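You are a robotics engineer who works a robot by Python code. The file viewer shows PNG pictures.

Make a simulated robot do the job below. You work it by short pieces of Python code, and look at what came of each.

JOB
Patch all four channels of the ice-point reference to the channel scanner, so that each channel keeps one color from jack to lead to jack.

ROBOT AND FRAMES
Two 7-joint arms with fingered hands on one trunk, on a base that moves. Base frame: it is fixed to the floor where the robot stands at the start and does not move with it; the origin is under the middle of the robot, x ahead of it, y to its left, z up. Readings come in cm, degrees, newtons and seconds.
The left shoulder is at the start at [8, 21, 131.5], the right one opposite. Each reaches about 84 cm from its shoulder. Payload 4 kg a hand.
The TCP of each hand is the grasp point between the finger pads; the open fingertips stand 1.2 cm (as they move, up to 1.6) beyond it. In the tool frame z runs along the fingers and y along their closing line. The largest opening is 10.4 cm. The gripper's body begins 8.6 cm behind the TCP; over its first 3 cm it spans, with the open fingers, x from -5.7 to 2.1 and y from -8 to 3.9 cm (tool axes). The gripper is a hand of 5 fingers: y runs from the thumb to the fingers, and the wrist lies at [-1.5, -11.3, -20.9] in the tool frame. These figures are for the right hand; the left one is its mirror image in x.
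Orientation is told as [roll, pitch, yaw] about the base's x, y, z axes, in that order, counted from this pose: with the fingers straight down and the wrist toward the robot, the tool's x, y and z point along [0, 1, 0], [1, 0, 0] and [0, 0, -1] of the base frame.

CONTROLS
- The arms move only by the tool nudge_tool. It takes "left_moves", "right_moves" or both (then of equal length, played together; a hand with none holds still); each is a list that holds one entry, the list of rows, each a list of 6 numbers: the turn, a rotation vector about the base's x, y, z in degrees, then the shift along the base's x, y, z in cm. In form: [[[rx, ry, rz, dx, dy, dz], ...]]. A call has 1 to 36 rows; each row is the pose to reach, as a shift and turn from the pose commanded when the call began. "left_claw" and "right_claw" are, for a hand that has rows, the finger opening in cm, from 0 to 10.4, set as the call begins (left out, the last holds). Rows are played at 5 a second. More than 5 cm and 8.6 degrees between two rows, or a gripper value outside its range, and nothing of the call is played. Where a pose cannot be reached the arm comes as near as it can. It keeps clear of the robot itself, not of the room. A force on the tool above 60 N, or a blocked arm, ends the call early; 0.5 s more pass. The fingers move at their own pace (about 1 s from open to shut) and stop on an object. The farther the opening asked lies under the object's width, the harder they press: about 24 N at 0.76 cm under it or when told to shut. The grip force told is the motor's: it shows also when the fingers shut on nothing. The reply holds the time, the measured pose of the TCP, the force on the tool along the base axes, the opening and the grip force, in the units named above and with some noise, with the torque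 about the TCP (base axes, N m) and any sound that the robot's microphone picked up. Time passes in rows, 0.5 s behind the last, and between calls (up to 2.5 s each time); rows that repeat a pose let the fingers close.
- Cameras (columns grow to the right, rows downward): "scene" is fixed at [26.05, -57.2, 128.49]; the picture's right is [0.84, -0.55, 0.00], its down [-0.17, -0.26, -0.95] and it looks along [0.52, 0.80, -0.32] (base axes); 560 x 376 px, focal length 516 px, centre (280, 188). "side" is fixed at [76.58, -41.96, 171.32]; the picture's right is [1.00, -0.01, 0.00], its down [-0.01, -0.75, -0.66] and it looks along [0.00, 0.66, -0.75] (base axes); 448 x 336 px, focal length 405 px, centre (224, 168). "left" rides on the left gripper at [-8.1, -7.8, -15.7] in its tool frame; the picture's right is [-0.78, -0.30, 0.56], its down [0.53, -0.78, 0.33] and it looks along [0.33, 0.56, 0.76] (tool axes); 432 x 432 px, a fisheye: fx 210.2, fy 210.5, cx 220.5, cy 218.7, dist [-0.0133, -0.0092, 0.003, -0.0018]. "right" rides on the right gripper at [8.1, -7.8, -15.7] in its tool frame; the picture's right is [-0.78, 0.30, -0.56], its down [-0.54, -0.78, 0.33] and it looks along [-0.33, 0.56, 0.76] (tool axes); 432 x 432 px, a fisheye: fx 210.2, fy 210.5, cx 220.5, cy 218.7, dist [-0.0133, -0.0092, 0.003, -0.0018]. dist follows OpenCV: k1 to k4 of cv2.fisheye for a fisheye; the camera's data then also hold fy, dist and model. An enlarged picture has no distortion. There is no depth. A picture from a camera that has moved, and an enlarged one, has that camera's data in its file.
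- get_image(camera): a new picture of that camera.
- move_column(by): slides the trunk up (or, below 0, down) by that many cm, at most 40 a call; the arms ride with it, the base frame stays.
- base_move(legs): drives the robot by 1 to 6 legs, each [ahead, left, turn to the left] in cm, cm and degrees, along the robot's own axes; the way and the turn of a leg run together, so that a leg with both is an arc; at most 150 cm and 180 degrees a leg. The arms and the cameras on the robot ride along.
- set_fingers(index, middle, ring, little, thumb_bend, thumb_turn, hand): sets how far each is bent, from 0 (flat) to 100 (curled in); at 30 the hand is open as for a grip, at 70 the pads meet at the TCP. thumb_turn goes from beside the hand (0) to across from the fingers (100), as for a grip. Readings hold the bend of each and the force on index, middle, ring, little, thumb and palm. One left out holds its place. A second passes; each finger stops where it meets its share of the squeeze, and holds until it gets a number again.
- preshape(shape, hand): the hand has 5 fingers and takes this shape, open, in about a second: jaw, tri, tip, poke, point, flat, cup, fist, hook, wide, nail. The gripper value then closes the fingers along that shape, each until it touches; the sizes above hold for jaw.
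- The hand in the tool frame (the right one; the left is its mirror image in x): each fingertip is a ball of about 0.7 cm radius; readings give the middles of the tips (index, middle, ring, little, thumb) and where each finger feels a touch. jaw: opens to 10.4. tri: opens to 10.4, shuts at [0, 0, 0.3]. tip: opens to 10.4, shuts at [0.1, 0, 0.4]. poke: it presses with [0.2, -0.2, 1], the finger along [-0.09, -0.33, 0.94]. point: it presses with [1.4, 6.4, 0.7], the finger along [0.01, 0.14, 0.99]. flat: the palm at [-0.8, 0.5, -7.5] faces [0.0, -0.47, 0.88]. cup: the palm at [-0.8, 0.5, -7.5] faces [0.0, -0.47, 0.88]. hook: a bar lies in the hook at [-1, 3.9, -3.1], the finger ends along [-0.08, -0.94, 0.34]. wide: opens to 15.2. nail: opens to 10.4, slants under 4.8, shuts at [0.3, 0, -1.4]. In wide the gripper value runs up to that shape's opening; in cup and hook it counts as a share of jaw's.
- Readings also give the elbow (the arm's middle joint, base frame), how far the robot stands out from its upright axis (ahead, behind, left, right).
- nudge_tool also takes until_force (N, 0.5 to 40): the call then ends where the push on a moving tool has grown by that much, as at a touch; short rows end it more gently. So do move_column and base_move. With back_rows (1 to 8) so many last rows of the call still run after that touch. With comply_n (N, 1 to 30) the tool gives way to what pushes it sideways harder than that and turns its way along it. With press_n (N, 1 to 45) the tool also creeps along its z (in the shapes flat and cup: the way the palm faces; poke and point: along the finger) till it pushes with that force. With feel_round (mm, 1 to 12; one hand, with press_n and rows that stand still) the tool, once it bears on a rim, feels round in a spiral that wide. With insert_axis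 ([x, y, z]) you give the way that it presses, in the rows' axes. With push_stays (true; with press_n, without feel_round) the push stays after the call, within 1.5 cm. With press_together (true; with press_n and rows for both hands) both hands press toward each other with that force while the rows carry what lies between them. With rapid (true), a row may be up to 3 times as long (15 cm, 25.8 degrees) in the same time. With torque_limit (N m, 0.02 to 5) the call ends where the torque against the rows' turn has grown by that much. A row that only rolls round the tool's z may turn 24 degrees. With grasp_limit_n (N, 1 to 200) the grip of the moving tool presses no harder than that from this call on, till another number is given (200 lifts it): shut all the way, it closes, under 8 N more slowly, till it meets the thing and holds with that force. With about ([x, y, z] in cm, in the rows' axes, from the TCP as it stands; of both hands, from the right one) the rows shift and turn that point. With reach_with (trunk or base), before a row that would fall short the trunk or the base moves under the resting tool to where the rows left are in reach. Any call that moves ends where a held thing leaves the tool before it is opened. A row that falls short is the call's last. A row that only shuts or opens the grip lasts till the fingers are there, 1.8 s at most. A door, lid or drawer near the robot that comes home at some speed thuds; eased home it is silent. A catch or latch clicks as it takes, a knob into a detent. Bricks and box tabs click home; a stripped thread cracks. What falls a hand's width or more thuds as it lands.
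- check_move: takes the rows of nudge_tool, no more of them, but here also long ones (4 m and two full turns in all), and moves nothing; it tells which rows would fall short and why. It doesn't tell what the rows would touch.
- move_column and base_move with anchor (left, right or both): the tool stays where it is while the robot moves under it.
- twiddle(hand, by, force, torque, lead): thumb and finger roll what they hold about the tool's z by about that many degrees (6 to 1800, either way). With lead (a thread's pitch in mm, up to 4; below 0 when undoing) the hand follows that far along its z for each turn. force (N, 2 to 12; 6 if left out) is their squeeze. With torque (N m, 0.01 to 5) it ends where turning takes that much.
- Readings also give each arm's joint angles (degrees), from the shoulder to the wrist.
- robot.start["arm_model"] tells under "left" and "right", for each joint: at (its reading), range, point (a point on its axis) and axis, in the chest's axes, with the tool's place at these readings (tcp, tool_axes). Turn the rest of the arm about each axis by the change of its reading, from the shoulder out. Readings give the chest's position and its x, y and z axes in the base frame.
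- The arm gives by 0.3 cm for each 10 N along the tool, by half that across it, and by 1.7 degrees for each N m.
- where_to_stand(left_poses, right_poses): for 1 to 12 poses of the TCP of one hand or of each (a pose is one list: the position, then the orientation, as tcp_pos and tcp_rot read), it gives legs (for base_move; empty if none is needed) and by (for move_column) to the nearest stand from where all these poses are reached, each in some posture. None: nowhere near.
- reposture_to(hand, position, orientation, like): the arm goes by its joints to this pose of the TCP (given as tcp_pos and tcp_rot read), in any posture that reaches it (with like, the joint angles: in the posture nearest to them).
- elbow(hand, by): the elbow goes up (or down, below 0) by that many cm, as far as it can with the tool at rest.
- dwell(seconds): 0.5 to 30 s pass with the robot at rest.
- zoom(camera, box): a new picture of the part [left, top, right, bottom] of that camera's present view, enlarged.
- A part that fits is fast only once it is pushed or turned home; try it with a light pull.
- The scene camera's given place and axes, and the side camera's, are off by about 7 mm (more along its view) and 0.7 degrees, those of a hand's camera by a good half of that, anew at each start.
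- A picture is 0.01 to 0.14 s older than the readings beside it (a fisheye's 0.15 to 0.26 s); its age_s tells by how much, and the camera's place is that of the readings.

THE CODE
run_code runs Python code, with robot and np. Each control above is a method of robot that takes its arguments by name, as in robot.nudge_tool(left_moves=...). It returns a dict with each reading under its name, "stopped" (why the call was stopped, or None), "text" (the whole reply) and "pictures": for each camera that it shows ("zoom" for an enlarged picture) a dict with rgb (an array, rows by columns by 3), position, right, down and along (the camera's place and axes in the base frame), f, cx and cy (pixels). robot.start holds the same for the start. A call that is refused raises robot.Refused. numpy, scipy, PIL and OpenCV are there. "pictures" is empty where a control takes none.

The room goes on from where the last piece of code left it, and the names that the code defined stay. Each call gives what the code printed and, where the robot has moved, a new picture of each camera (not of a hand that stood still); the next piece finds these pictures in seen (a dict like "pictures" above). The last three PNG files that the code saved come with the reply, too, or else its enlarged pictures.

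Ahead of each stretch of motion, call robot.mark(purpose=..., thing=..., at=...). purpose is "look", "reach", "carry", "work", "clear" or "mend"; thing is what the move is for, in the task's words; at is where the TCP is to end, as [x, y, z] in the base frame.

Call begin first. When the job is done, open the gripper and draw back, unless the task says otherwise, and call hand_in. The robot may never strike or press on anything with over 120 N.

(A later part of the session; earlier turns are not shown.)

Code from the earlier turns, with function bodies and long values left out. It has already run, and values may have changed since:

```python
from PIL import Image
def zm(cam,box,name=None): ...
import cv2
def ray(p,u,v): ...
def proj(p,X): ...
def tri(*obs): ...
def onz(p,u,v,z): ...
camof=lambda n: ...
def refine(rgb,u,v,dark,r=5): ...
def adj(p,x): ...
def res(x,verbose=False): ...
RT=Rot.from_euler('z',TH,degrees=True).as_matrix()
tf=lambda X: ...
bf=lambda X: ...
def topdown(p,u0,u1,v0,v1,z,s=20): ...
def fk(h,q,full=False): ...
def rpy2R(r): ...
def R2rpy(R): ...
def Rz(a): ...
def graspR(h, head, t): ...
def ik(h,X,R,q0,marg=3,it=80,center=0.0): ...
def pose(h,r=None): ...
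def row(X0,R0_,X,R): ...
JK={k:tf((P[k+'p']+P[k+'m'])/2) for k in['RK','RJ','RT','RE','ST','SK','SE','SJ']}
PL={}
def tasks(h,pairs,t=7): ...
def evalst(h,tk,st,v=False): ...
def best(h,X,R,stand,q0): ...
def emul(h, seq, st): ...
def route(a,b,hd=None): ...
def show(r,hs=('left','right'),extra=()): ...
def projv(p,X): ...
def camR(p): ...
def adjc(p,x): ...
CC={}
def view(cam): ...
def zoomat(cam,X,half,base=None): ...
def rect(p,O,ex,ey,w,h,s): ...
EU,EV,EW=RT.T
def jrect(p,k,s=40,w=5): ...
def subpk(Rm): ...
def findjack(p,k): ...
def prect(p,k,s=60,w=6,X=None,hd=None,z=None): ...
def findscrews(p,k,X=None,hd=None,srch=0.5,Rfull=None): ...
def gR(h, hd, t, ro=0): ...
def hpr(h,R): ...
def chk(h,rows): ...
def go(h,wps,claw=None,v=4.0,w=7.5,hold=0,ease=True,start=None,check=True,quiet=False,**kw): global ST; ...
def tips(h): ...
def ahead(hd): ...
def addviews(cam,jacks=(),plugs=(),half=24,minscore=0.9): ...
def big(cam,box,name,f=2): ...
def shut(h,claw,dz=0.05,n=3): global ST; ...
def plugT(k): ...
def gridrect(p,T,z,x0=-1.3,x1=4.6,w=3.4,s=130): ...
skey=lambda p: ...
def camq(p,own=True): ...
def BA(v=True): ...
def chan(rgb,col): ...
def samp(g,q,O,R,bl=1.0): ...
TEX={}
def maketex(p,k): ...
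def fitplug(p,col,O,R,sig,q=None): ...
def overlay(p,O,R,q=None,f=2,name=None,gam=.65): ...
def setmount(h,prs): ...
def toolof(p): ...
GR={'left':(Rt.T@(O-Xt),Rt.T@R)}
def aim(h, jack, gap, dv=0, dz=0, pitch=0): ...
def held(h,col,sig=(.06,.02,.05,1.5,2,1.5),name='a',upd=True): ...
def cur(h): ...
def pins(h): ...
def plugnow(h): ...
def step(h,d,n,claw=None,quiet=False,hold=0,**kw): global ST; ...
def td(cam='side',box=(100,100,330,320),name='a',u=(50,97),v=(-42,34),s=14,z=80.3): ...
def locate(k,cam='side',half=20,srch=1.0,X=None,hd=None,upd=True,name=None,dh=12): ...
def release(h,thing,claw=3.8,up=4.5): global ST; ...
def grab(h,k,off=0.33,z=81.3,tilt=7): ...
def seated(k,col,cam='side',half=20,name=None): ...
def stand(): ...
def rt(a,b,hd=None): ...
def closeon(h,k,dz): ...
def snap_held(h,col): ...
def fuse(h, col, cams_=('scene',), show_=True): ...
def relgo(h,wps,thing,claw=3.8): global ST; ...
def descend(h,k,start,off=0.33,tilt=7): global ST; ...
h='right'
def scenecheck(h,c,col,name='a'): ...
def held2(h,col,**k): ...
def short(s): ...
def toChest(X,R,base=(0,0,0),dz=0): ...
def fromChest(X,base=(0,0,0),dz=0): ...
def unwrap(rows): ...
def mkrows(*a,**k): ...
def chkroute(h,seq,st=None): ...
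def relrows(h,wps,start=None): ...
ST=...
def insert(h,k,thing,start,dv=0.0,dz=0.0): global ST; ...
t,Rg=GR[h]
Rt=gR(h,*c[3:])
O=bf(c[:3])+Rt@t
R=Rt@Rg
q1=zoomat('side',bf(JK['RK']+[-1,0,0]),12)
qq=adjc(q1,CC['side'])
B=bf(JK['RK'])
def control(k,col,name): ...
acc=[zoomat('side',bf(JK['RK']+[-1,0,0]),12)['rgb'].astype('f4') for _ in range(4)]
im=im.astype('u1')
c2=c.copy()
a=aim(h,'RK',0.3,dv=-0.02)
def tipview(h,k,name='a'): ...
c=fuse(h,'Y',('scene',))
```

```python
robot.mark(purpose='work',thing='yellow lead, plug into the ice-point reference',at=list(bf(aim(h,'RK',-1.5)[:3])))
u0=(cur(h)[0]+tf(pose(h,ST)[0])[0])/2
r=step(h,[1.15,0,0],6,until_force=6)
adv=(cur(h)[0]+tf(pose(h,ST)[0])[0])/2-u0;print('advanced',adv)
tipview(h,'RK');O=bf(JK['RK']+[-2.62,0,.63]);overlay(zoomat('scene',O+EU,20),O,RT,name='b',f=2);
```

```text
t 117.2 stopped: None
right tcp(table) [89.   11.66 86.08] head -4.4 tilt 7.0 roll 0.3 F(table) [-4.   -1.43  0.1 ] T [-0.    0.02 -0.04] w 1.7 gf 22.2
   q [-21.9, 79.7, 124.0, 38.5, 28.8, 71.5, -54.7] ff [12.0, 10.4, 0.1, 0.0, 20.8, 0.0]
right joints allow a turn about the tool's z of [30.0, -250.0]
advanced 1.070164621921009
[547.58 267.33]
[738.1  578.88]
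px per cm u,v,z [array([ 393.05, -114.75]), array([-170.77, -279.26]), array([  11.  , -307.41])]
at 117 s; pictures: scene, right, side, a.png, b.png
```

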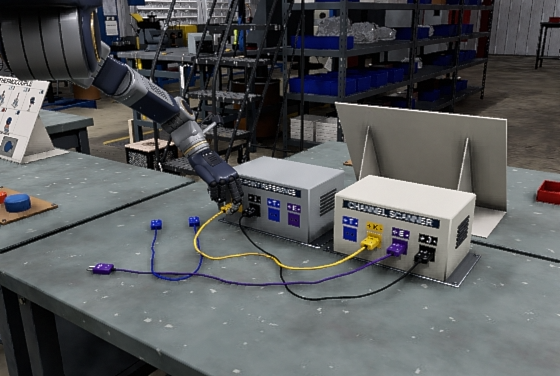

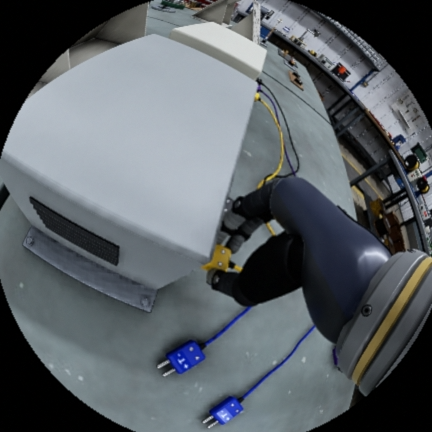

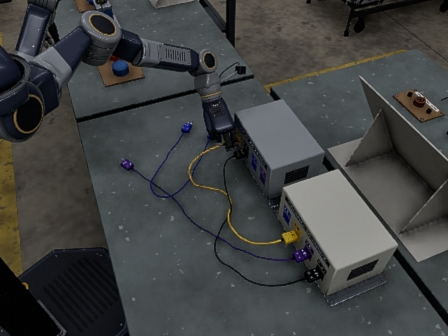

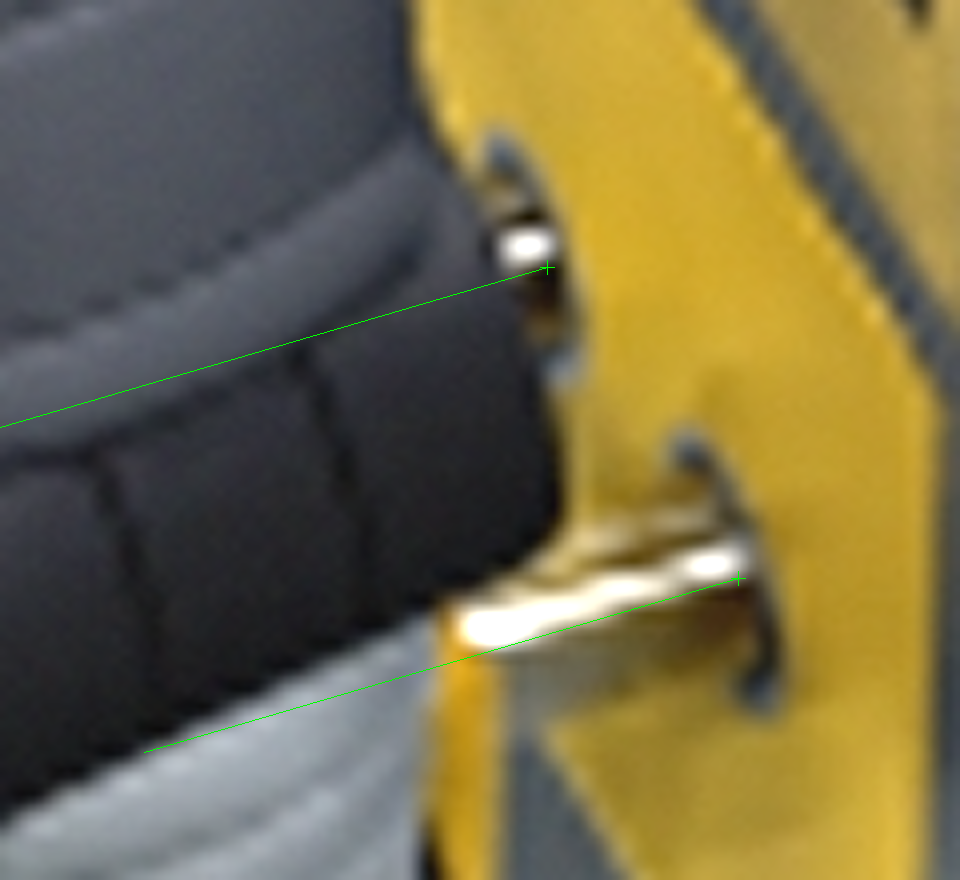

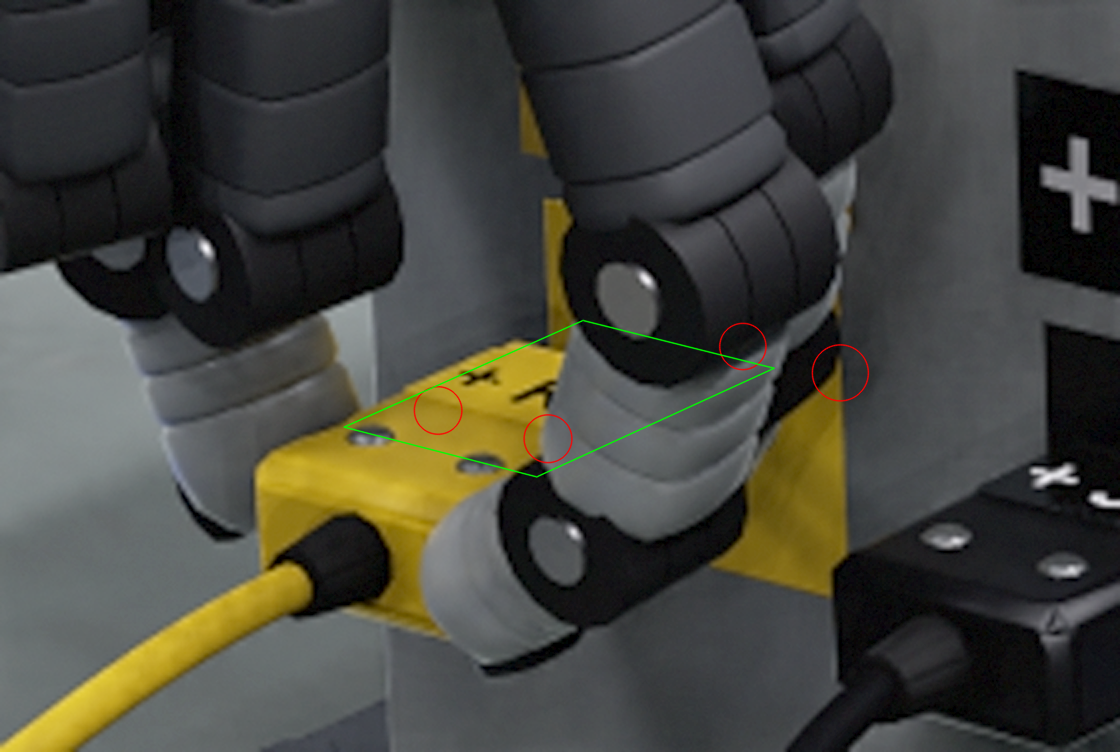

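```python
r=step(h,[1.5,0,0],7,until_force=18)
O=bf(JK['RK']+[-2.62,0,.63]);overlay(zoomat('scene',O+EU,20),O,RT,name='b',f=2);td()
locate('T1','side',name='c');locate('E1','side');locate('T2','right',30,upd=False);locate('T1','right',30,upd=False)
```

```text
t 119.0 stopped: None
right tcp(table) [89.99 11.68 86.32] head -4.7 tilt 6.5 roll 0.3 F(table) [-14.31  -2.2    0.7 ] T [ 0.    0.01 -0.09] w 1.68 gf 22.7
   q [-18.7, 78.3, 123.3, 32.4, 28.5, 74.6, -54.1] ff [12.6, 10.2, 0.1, 0.0, 20.7, 0.1]
right joints allow a turn about the tool's z of [20.0, -230.0]
heard snap
T1 side [80.55 26.99 81.25] 47.0 ncc 0.97 moved [-0.01  0.04  0.  ]
E1 side [59.97 18.39 81.25] 117.7 ncc 0.96 moved [ 0.07 -0.04  0.  ]
T2 right [86.99 20.82 81.25] 47.0 ncc 0.95 moved [-0.12  0.04 -0.  ]
T1 right [80.41 27.01 81.25] 47.7 ncc 0.94 moved [-0.14  0.02 -0.  ]
at 119 s; pictures: scene, right, side, b.png, a.png, c.png
```

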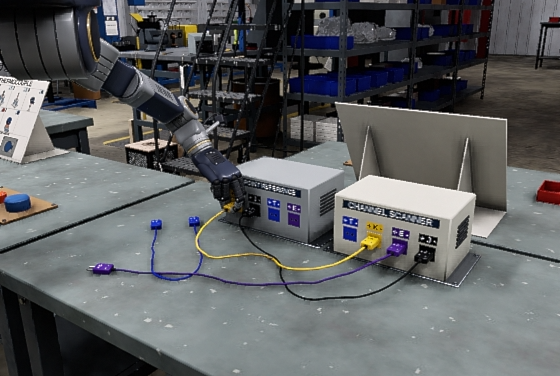

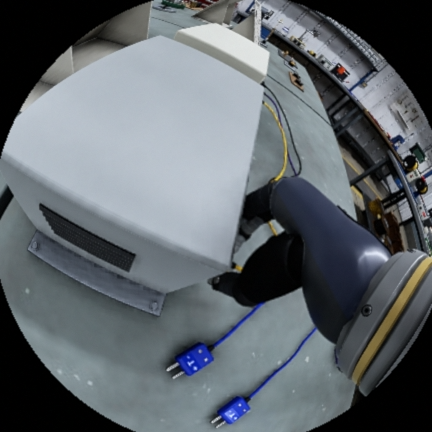

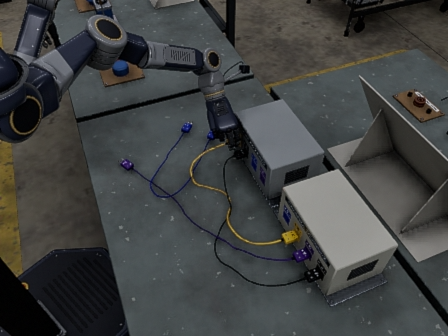

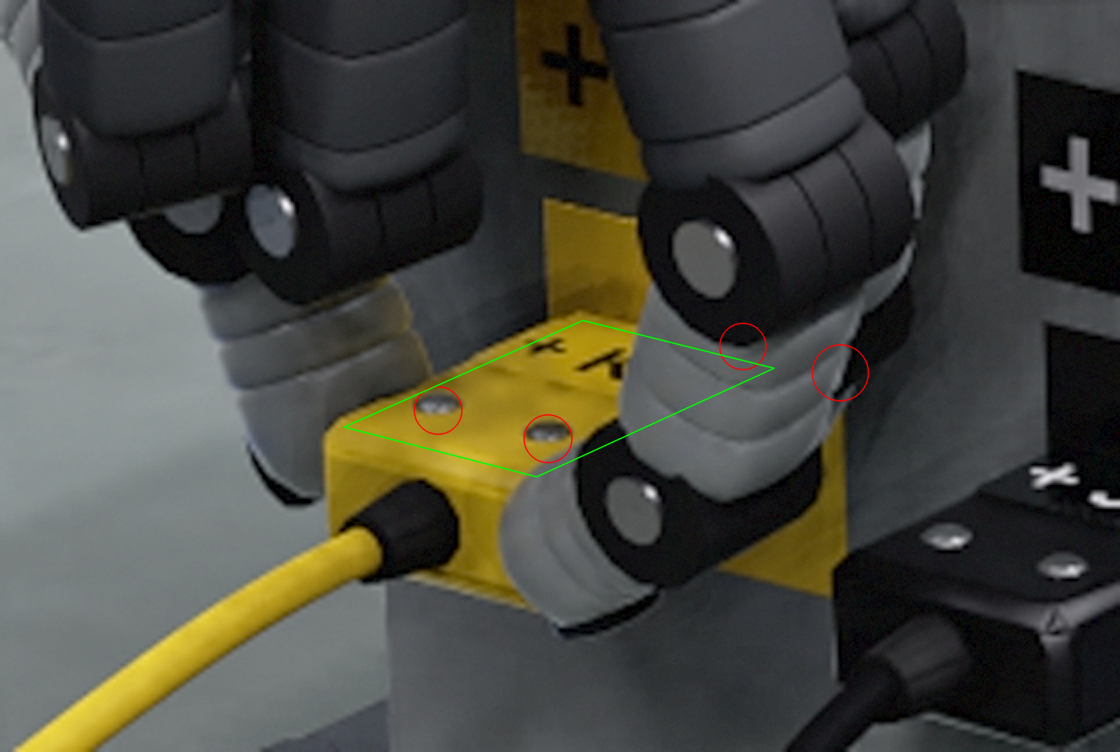

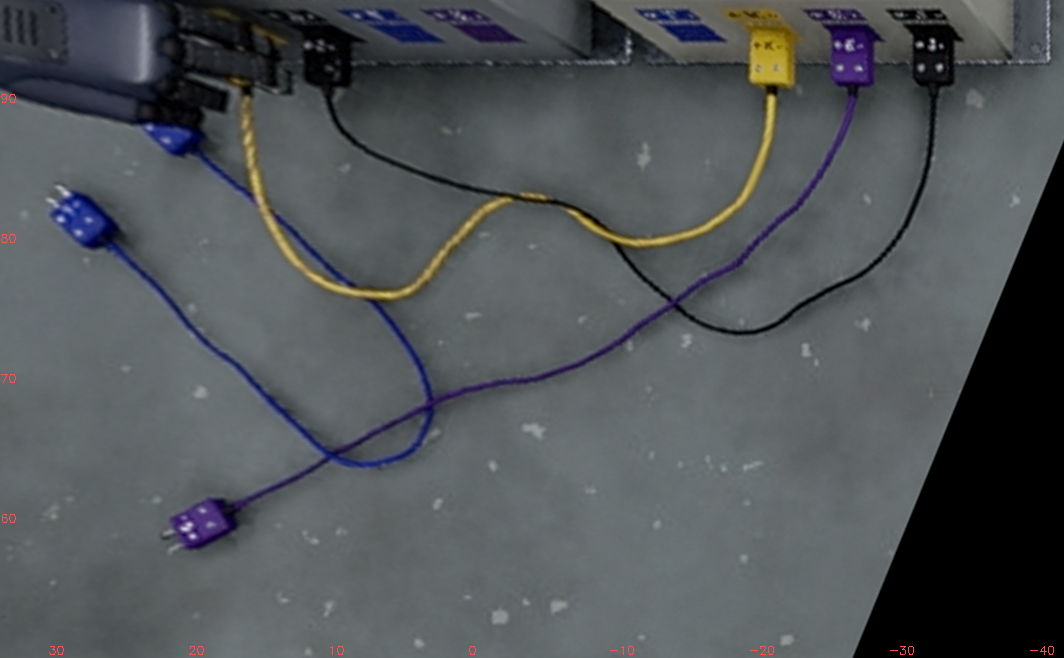

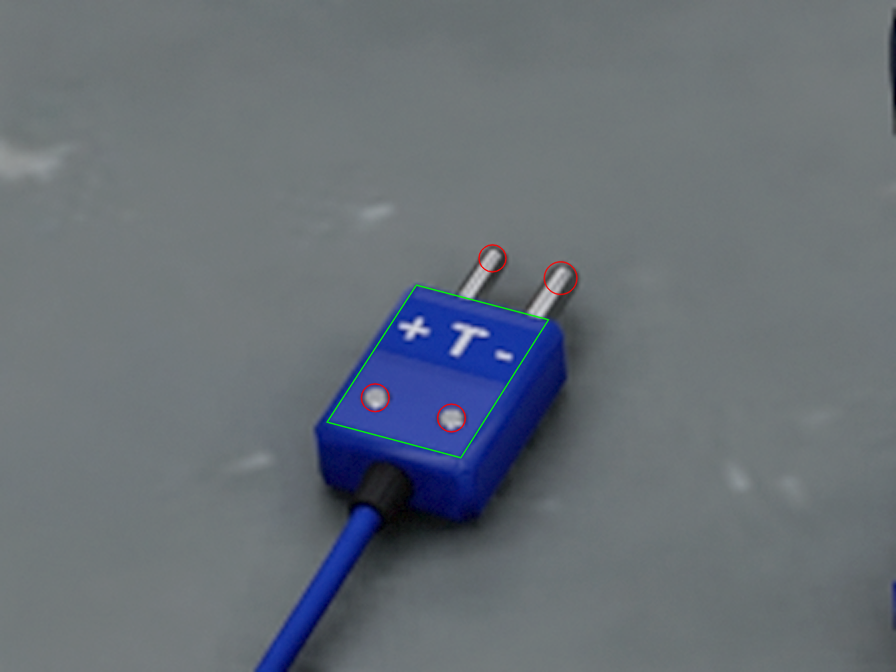

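```python
p=zoomat('right',bf(PL['T2'][0]+1.6*ahead(PL['T2'][1])),34);PL['T2']=(PL['T2'][0],47.0);maketex(p,'T2');locate('T2','right',30,upd=False,name='c')
X,hd=PL['T2'];G=X+0.4*ahead(hd);c=cur(h)
toT2=[[c[0]-3,c[1]+1,91.5,0,7],[85.5,19.5,90,38,7],[*G[:2],86,hd,7],[*G[:2],82.9,hd,7]]
carry=[[G[0]-1.5,G[1]-.3,86,hd,7],[75,12,90,40,7],[73,-4,90,20,7],[80,-17,88,3,7],[85,-18.4,86.2,0,7],[91,-18.4,86.2,-3,7],[88,-18.4,91,0,7]]
print(chkroute(h,toT2+[[*G[:2],81,hd,7]]+carry))
print(chkroute(h,toT2+[[*G[:2],81,hd,7]]+carry+[[80,5,92,30,7]]+rt('T1','RT')+[[75,10,91,70,7]]+rt('E1','RE')))
print(ST['right_elbow'],tf(ST['right_elbow']),tf(ST['left_elbow']))
```

```text
T2 right [87.04 20.85 81.25] 47.0 ncc 1.00 moved [-0.07  0.08 -0.  ]
ok
row 22, 23, 24, 25 (row 22: the arm would meet the robot's body; short by 5.3 cm and 15.0 degrees; another posture of the arm
[50.16, 39.62, 121.2] [ 61.2   18.45 121.2 ] [36.74 31.21 99.82]
at 119 s; pictures: scene, side, c.png
```

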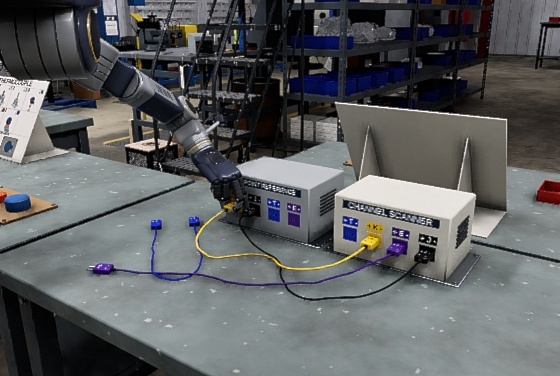

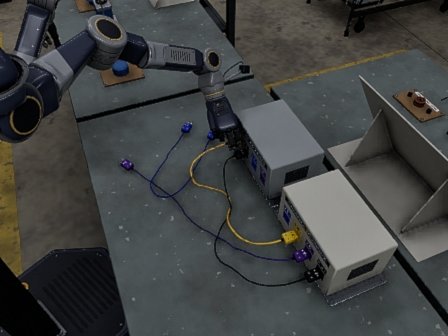

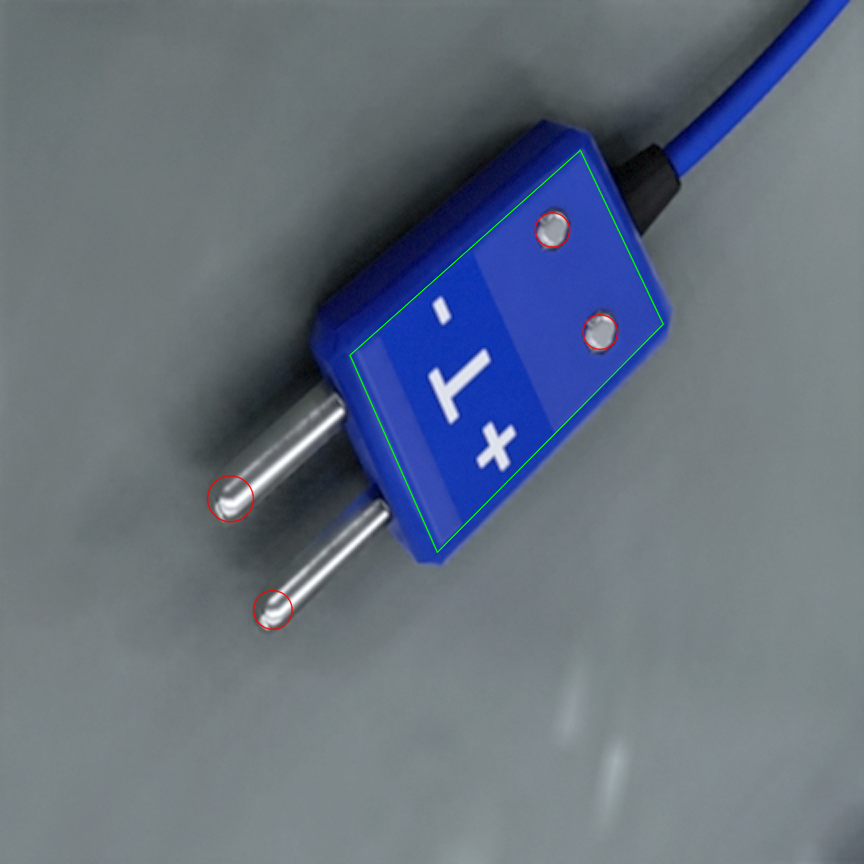

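```python
r=relgo(h,[toT2[0]],'yellow lead, plug in the ice-point reference',claw=3.6)
robot.mark(purpose='reach',thing='blue lead, plug for the channel scanner',at=list(bf([*G[:2],81.3])))
r=go(h,toT2[1:],claw=4.0,w=8,v=3,hold=1);print(cur(h),G,tf(r['right_elbow']))
L_=locate('T2','right',40,upd=False,name='b');seated('RK','Y','scene',name='a');
```

```text
t 121.0 stopped: None
right tcp(table) [87.61 12.84 91.32] head 0.1 tilt 7.4 roll -0.3 F(table) [ 0.78 -0.74  0.5 ] T [ 0.05 -0.02 -0.02] w 3.57 gf 0.1
   q [-29.8, 88.3, 123.3, 52.9, 28.8, 67.1, -62.2] ff [0.0, 0.0, 0.0, 0.1, 0.1, 0.0]
right joints allow a turn about the tool's z of [320.0, -270.0]
10 rows
t 123.1 stopped: None
right tcp(table) [87.27 21.1  82.88] head 47.4 tilt 7.1 roll -0.1 F(table) [0.27 0.97 0.3 ] T [0.01 0.03 0.01] w 3.9 gf 0.1
   q [-38.2, 80.7, 130.0, 57.7, 24.8, 31.7, -87.4] ff [0.1, 0.0, 0.0, 0.0, 0.0, 0.0]
right joints allow a turn about the tool's z of [50.0, -170.0]
[87.39 21.1  82.79 47.46  7.18 -0.03] [87.38 21.07 81.25] [ 52.87  24.12 122.86]
T2 right [87.07 21.01 81.25] 46.4 ncc 0.94 moved [-0.04  0.23  0.  ]
RK scene offset [ 0.19  0.16 -0.   -0.04 -0.51  0.32] ncc 0.90
at 123 s; pictures: scene, right, side, b.png, a.png
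```

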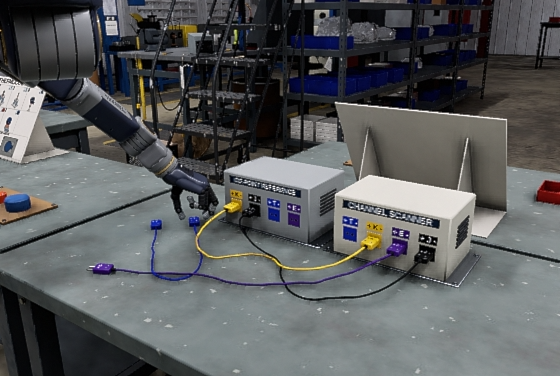

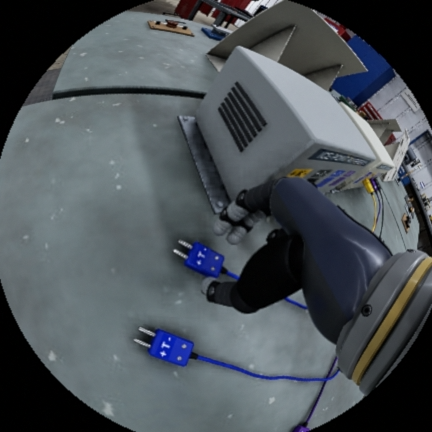

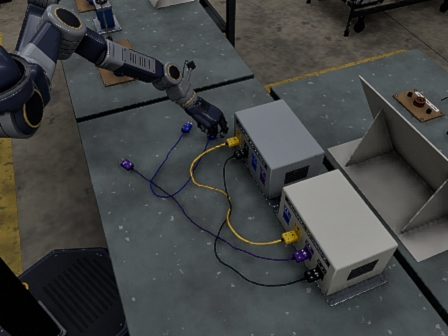

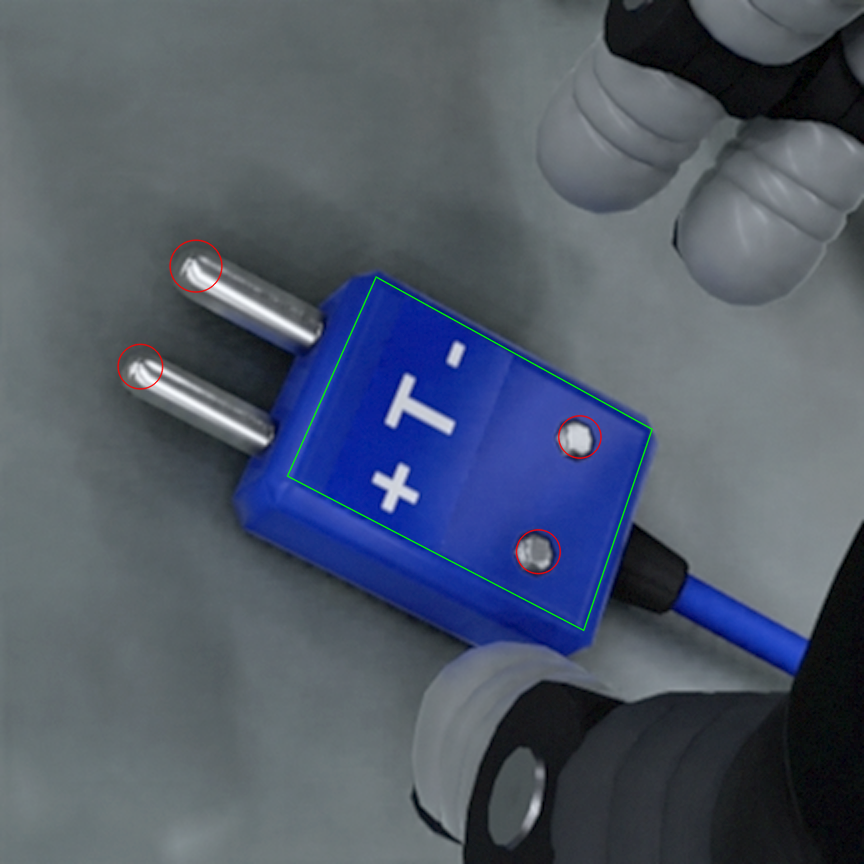

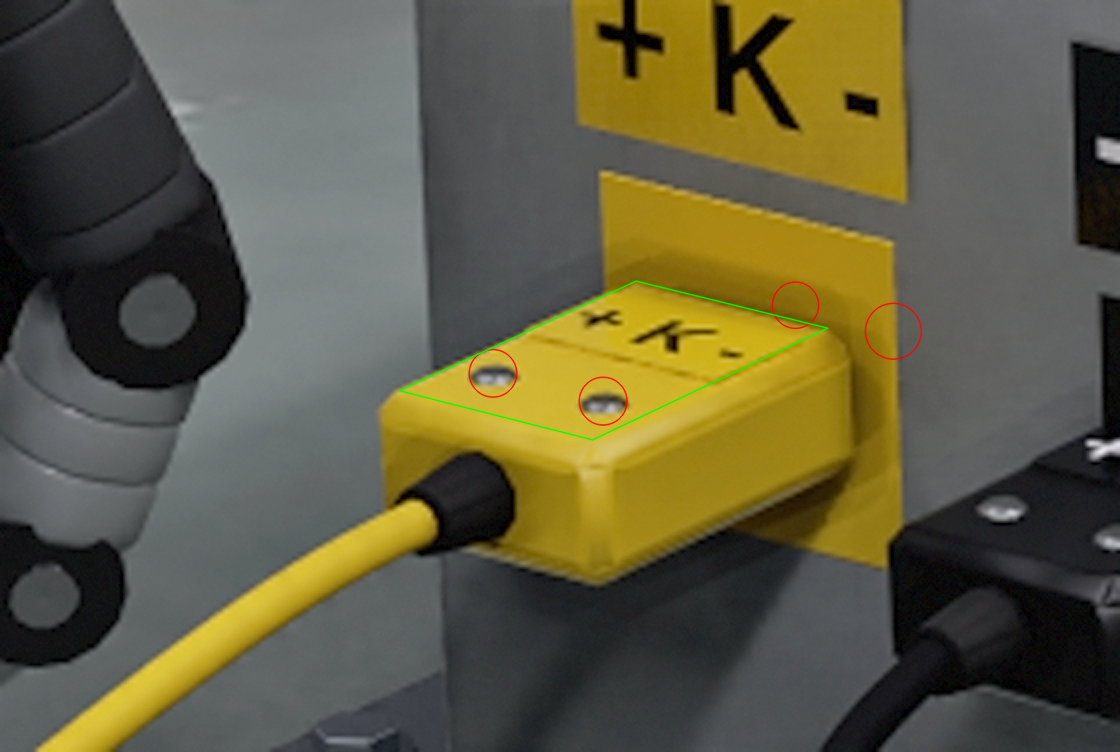

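```python
s=cur(h);s[:3]-=0.7*(L_[0]-PL['T2'][0]);s[2]=(s[2]+82.9)/2
r=descend(h,'T2',s,off=0.42)
closeon(h,'T2',0.03);snap_held(h,'T')
c=cur(h)
WP=[[c[0]-1.5,c[1]-.3,86,c[3],7],[75,12,90,40,7],[73,-4,90,20,7],[79,-16.5,88.3,3,7],aim(h,'ST',3.5,dz=.2),aim(h,'ST',0.9)]
rows=mkrows(h,WP,v=3,w=8);print(len(rows),chk(h,rows).split('\n')[0])
```

```text
stopped in row 8 (right hand): the force on the tool changed by as much as was asked; the commanded pose now lies on the row's line, as far along as the tool got [87.35 21.18 81.39 46.79  7.04 -0.03] [0.1, 0.4, 0.0, 0.0, 0.1, 0.1] [None, [-1.31, 2.5, 1.18], None, None, None]
t 127.1 stopped: None
right tcp(table) [87.26 21.2  81.24] head 47.0 tilt 7.1 roll -0.1 F(table) [-0.06  0.67  0.5 ] T [ 0.02 -0.02  0.  ] w 1.73 gf 24.0
   q [-37.6, 78.0, 129.4, 54.5, 25.0, 32.8, -85.2] ff [11.7, 10.9, 0.1, 0.0, 22.4, 0.1]
right joints allow a turn about the tool's z of [50.0, -170.0]
[[0.88, 1.63, 0.36], [-0.84, 1.55, 0.28], [-2.56, -0.52, -6.43], [-3.68, -0.63, -6.86], [0.03, -1.81, 0.3]]
[[0.92, 1.17, 0.42], [-0.88, 1.13, 0.44], None, None, [0.01, -1.49, 0.32]]
plug [86.91 20.76 81.25] [-0.14  0.13  0.    0.13 -0.29  0.68] ncc 0.952 in tool [-0.63 -0.03  0.07]
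22 every row is in reach
at 127 s; pictures: scene, right, side, a.png
```

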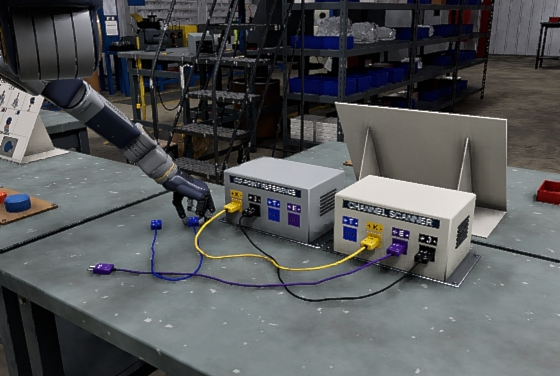

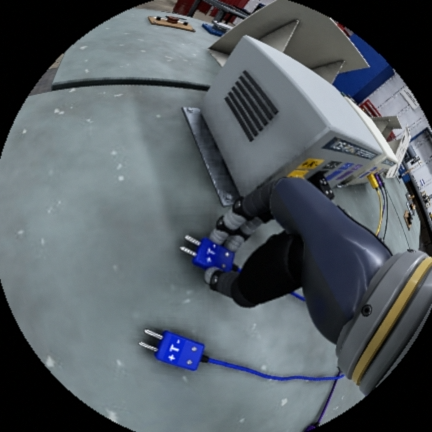

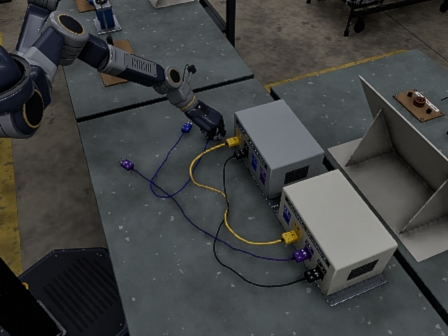

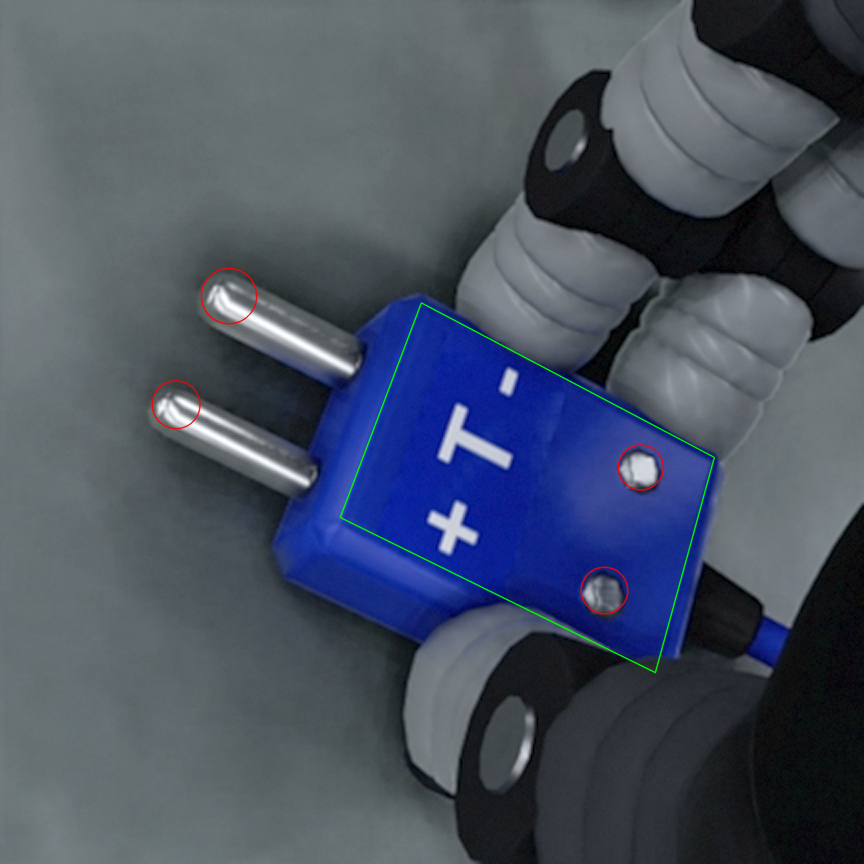

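```python
robot.mark(purpose='carry',thing='blue lead, plug for the channel scanner',at=list(bf(aim(h,'ST',-1.5)[:3])))
r=go(h,WP,v=3,w=8,hold=1)
held2(h,'T');c=fuse(h,'T',('scene','side'));print(JK['ST'],aim(h,'ST',.9));scenecheck(h,c,'T',name='c')
```

```text
23 rows
t 132.5 stopped: None
right tcp(table) [ 88.06 -18.5   86.08] head -0.7 tilt 6.4 roll 0.0 F(table) [-0.15  0.7  -0.9 ] T [-0.05  0.01 -0.01] w 1.73 gf 23.8
   q [2.5, 87.6, 130.5, 69.7, 26.4, 30.7, -90.1] ff [11.5, 10.6, 0.0, 0.0, 22.1, 0.0]
right joints allow a turn about the tool's z of [90.0, -220.0]
plug change [ 0.03  0.    0.   -0.    0.04  0.11] ncc 0.934 tips at [ 91.57 -18.27  85.32] hpr [ 0.31 -0.37  0.1 ]
scene score 49 sep 1.22 off [ 0.12 -0.08  0.15] True
side score 24 sep 1.22 off [ 0.13 -0.01  0.04] True
tool [ 88.14 -18.49  86.24  -0.7    6.46  -0.05] cam-only [ 88.03 -18.33  86.12] pins [ 91.68 -18.43  85.45]
[ 92.42 -18.42  85.47] [ 87.98 -18.46  86.24  -0.99   6.83  -0.15]
at 132 s; pictures: scene, right, side, a.png, b.png, c.png
```

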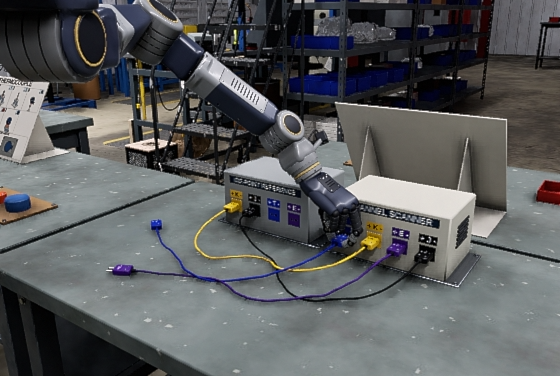

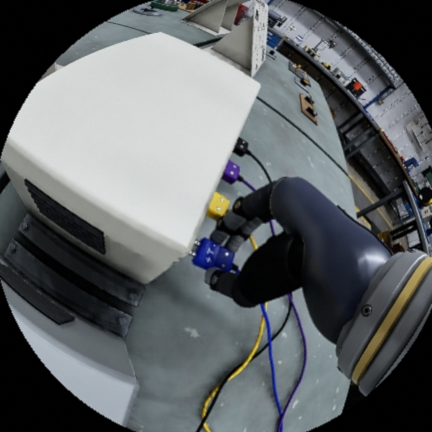

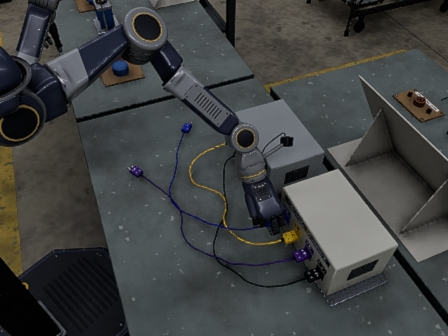

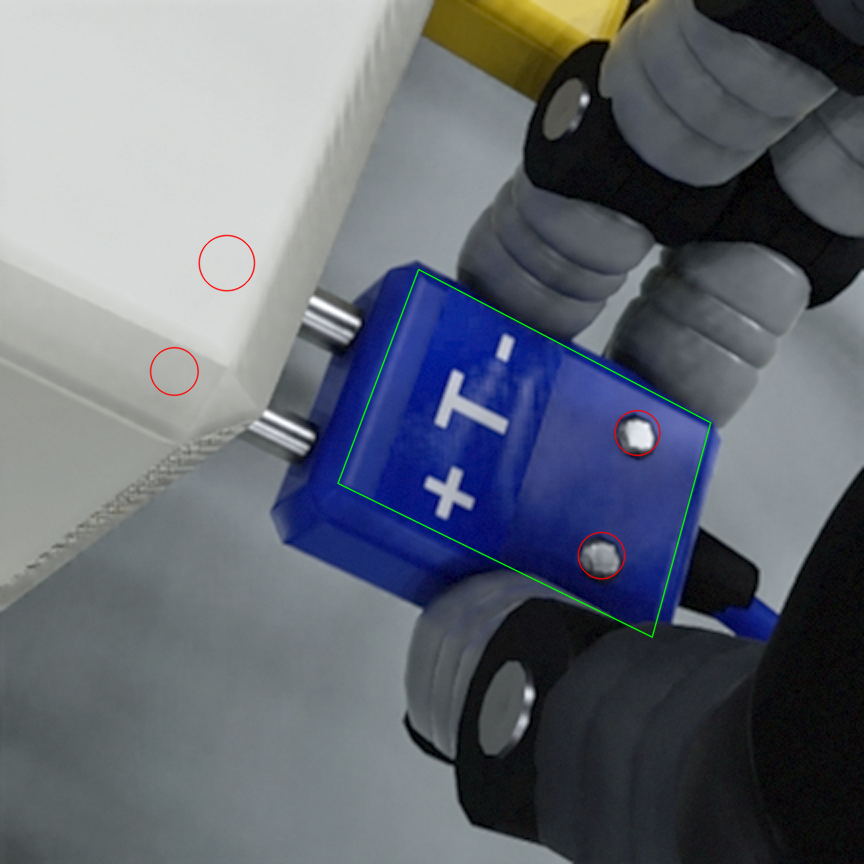

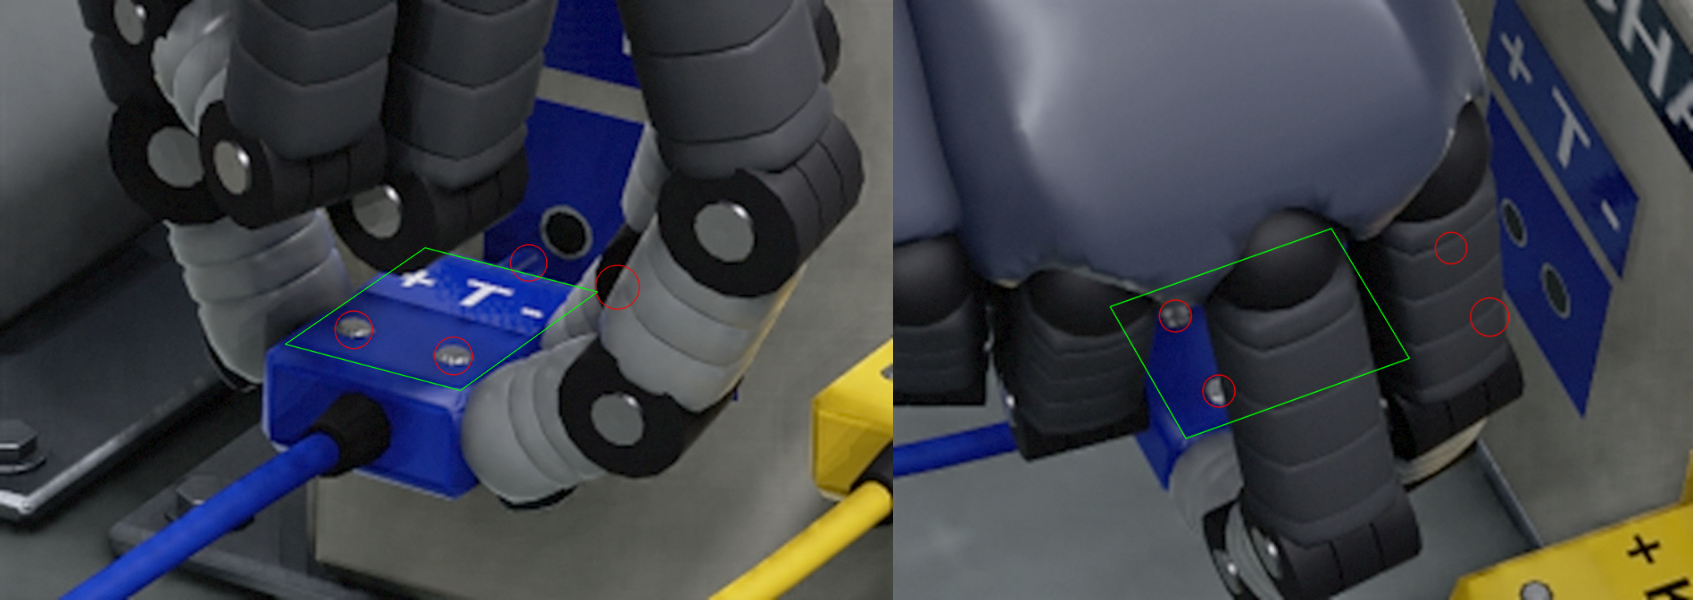

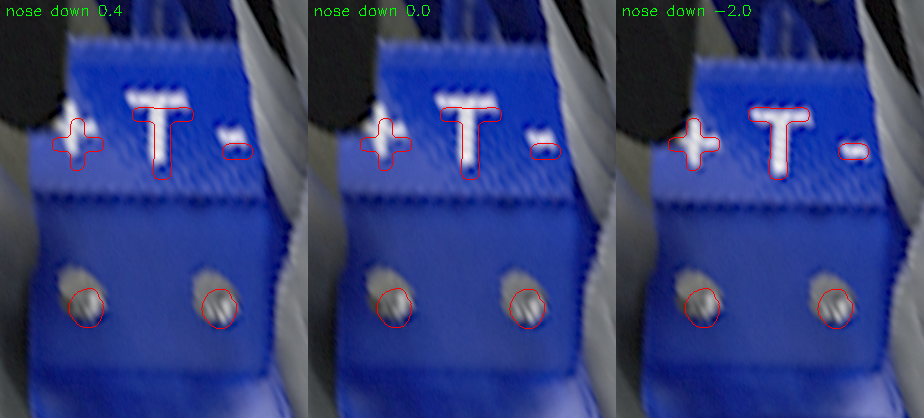

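```python
r=insert(h,'ST','blue lead, plug into the channel scanner',c,dv=-0.01,dz=0.06)
td();
```

```text
7 rows
t 134.3 stopped: None
right tcp(table) [ 89.26 -18.55  86.24] head -1.4 tilt 6.8 roll 0.3 F(table) [-3.1  -1.04  1.6 ] T [-0.02  0.01 -0.05] w 1.72 gf 22.9
   q [3.5, 86.5, 129.3, 65.7, 26.2, 33.5, -88.6] ff [11.3, 11.3, 0.0, 0.1, 22.9, 0.0]
right joints allow a turn about the tool's z of [70.0, -200.0]
pins - jack [ 0.51 -0.08  0.03]
t 136.3 stopped: None
right tcp(table) [ 90.5  -18.6   86.18] head -3.6 tilt 6.3 roll 0.1 F(table) [-11.05  -0.48   0.6 ] T [ 0.01 -0.01 -0.01] w 1.78 gf 23.5
   q [5.0, 84.9, 127.9, 60.1, 26.0, 38.8, -85.9] ff [11.4, 11.7, 0.1, 0.0, 23.2, 0.1]
right joints allow a turn about the tool's z of [60.0, -190.0]
heard snap
pins - jack [ 1.43 -0.25 -0.02]
at 136 s; pictures: scene, right, side, b.png, a.png
```

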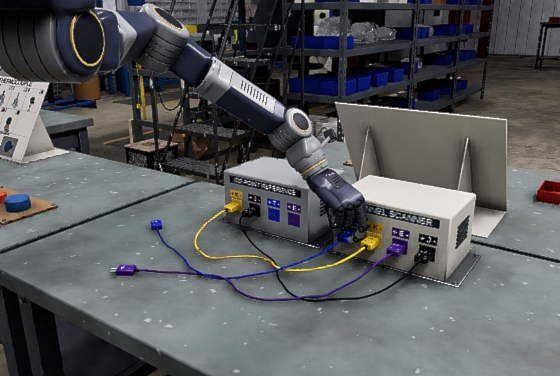

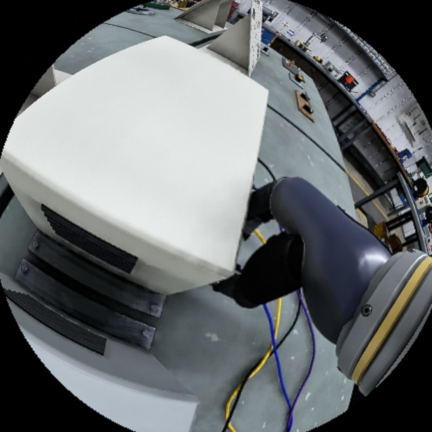

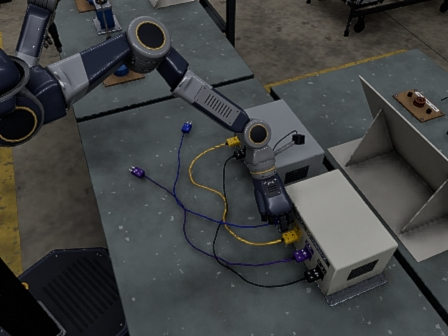

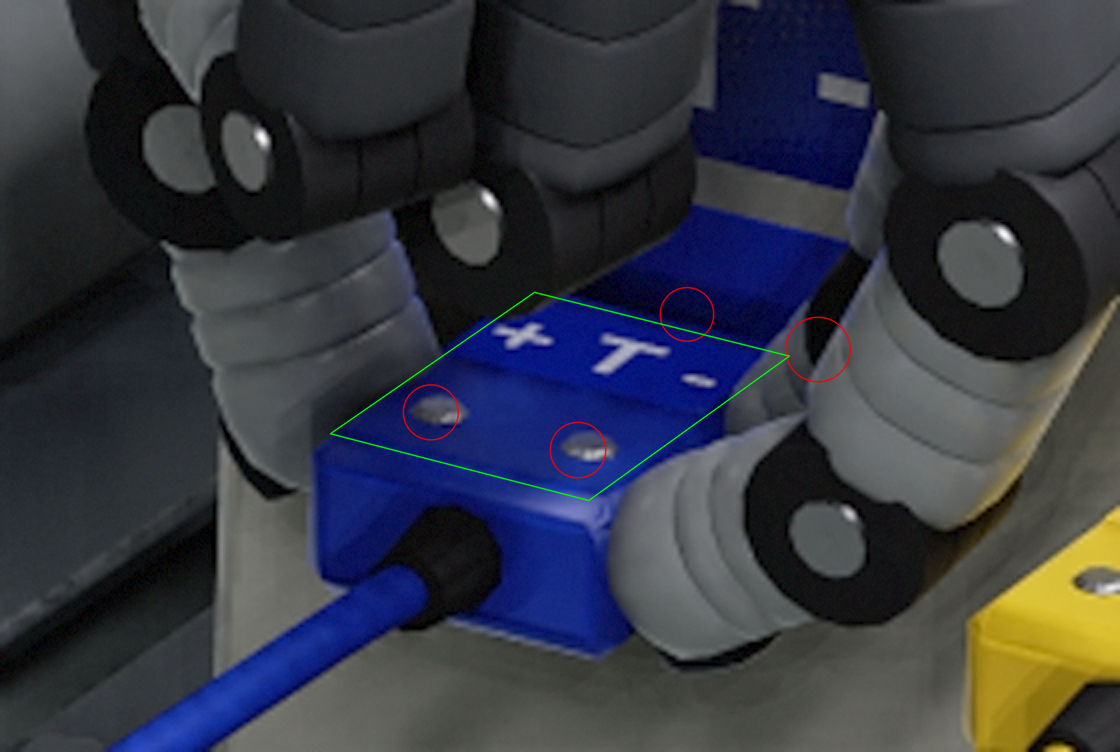

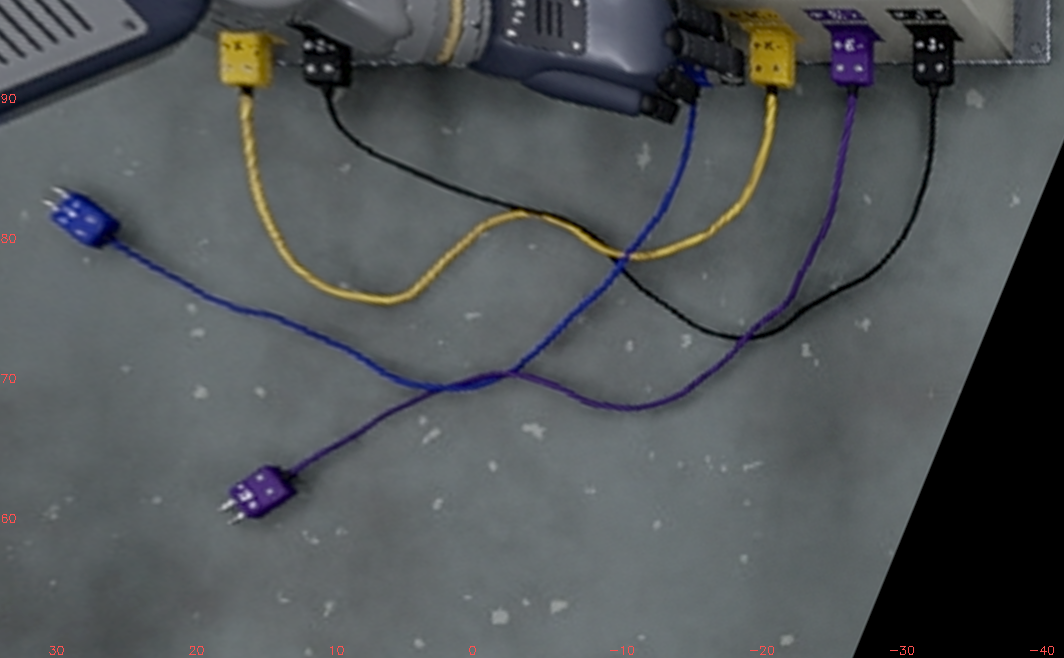

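```python
locate('T1','side',X=[80.5,27,81.25],hd=57,name='b');locate('E1','side',X=[62,14,81.25],hd=126,srch=1.5,name='c')
c=cur(h);up=[[c[0]-4,c[1]+1,92,3,7]]
print('T1',chkroute(h,up+[[80,5,92,30,7]]+rt('T1','RT')))
print('T1,E1',chkroute(h,up+[[80,5,92,30,7]]+rt('T1','RT')+[[75,8,91,70,7]]+rt('E1','RE')))
print('E1',chkroute(h,up+[[72,0,92,70,7]]+rt('E1','RE')))
print('E1,T1',chkroute(h,up+[[72,0,92,70,7]]+rt('E1','RE')+[[80,12,91,30,7]]+rt('T1','RT')))
```

```text
T1 side [80.63 26.89 81.25] 52.4 ncc 0.95 moved [ 0.09 -0.1   0.  ]
E1 side [62.3  14.26 81.25] 123.4 ncc 0.96 moved [ 2.33 -4.12  0.  ]
T1 ok
T1,E1 ok
E1 ok
E1,T1 ok
at 136 s; pictures: scene, side, b.png, c.png
```

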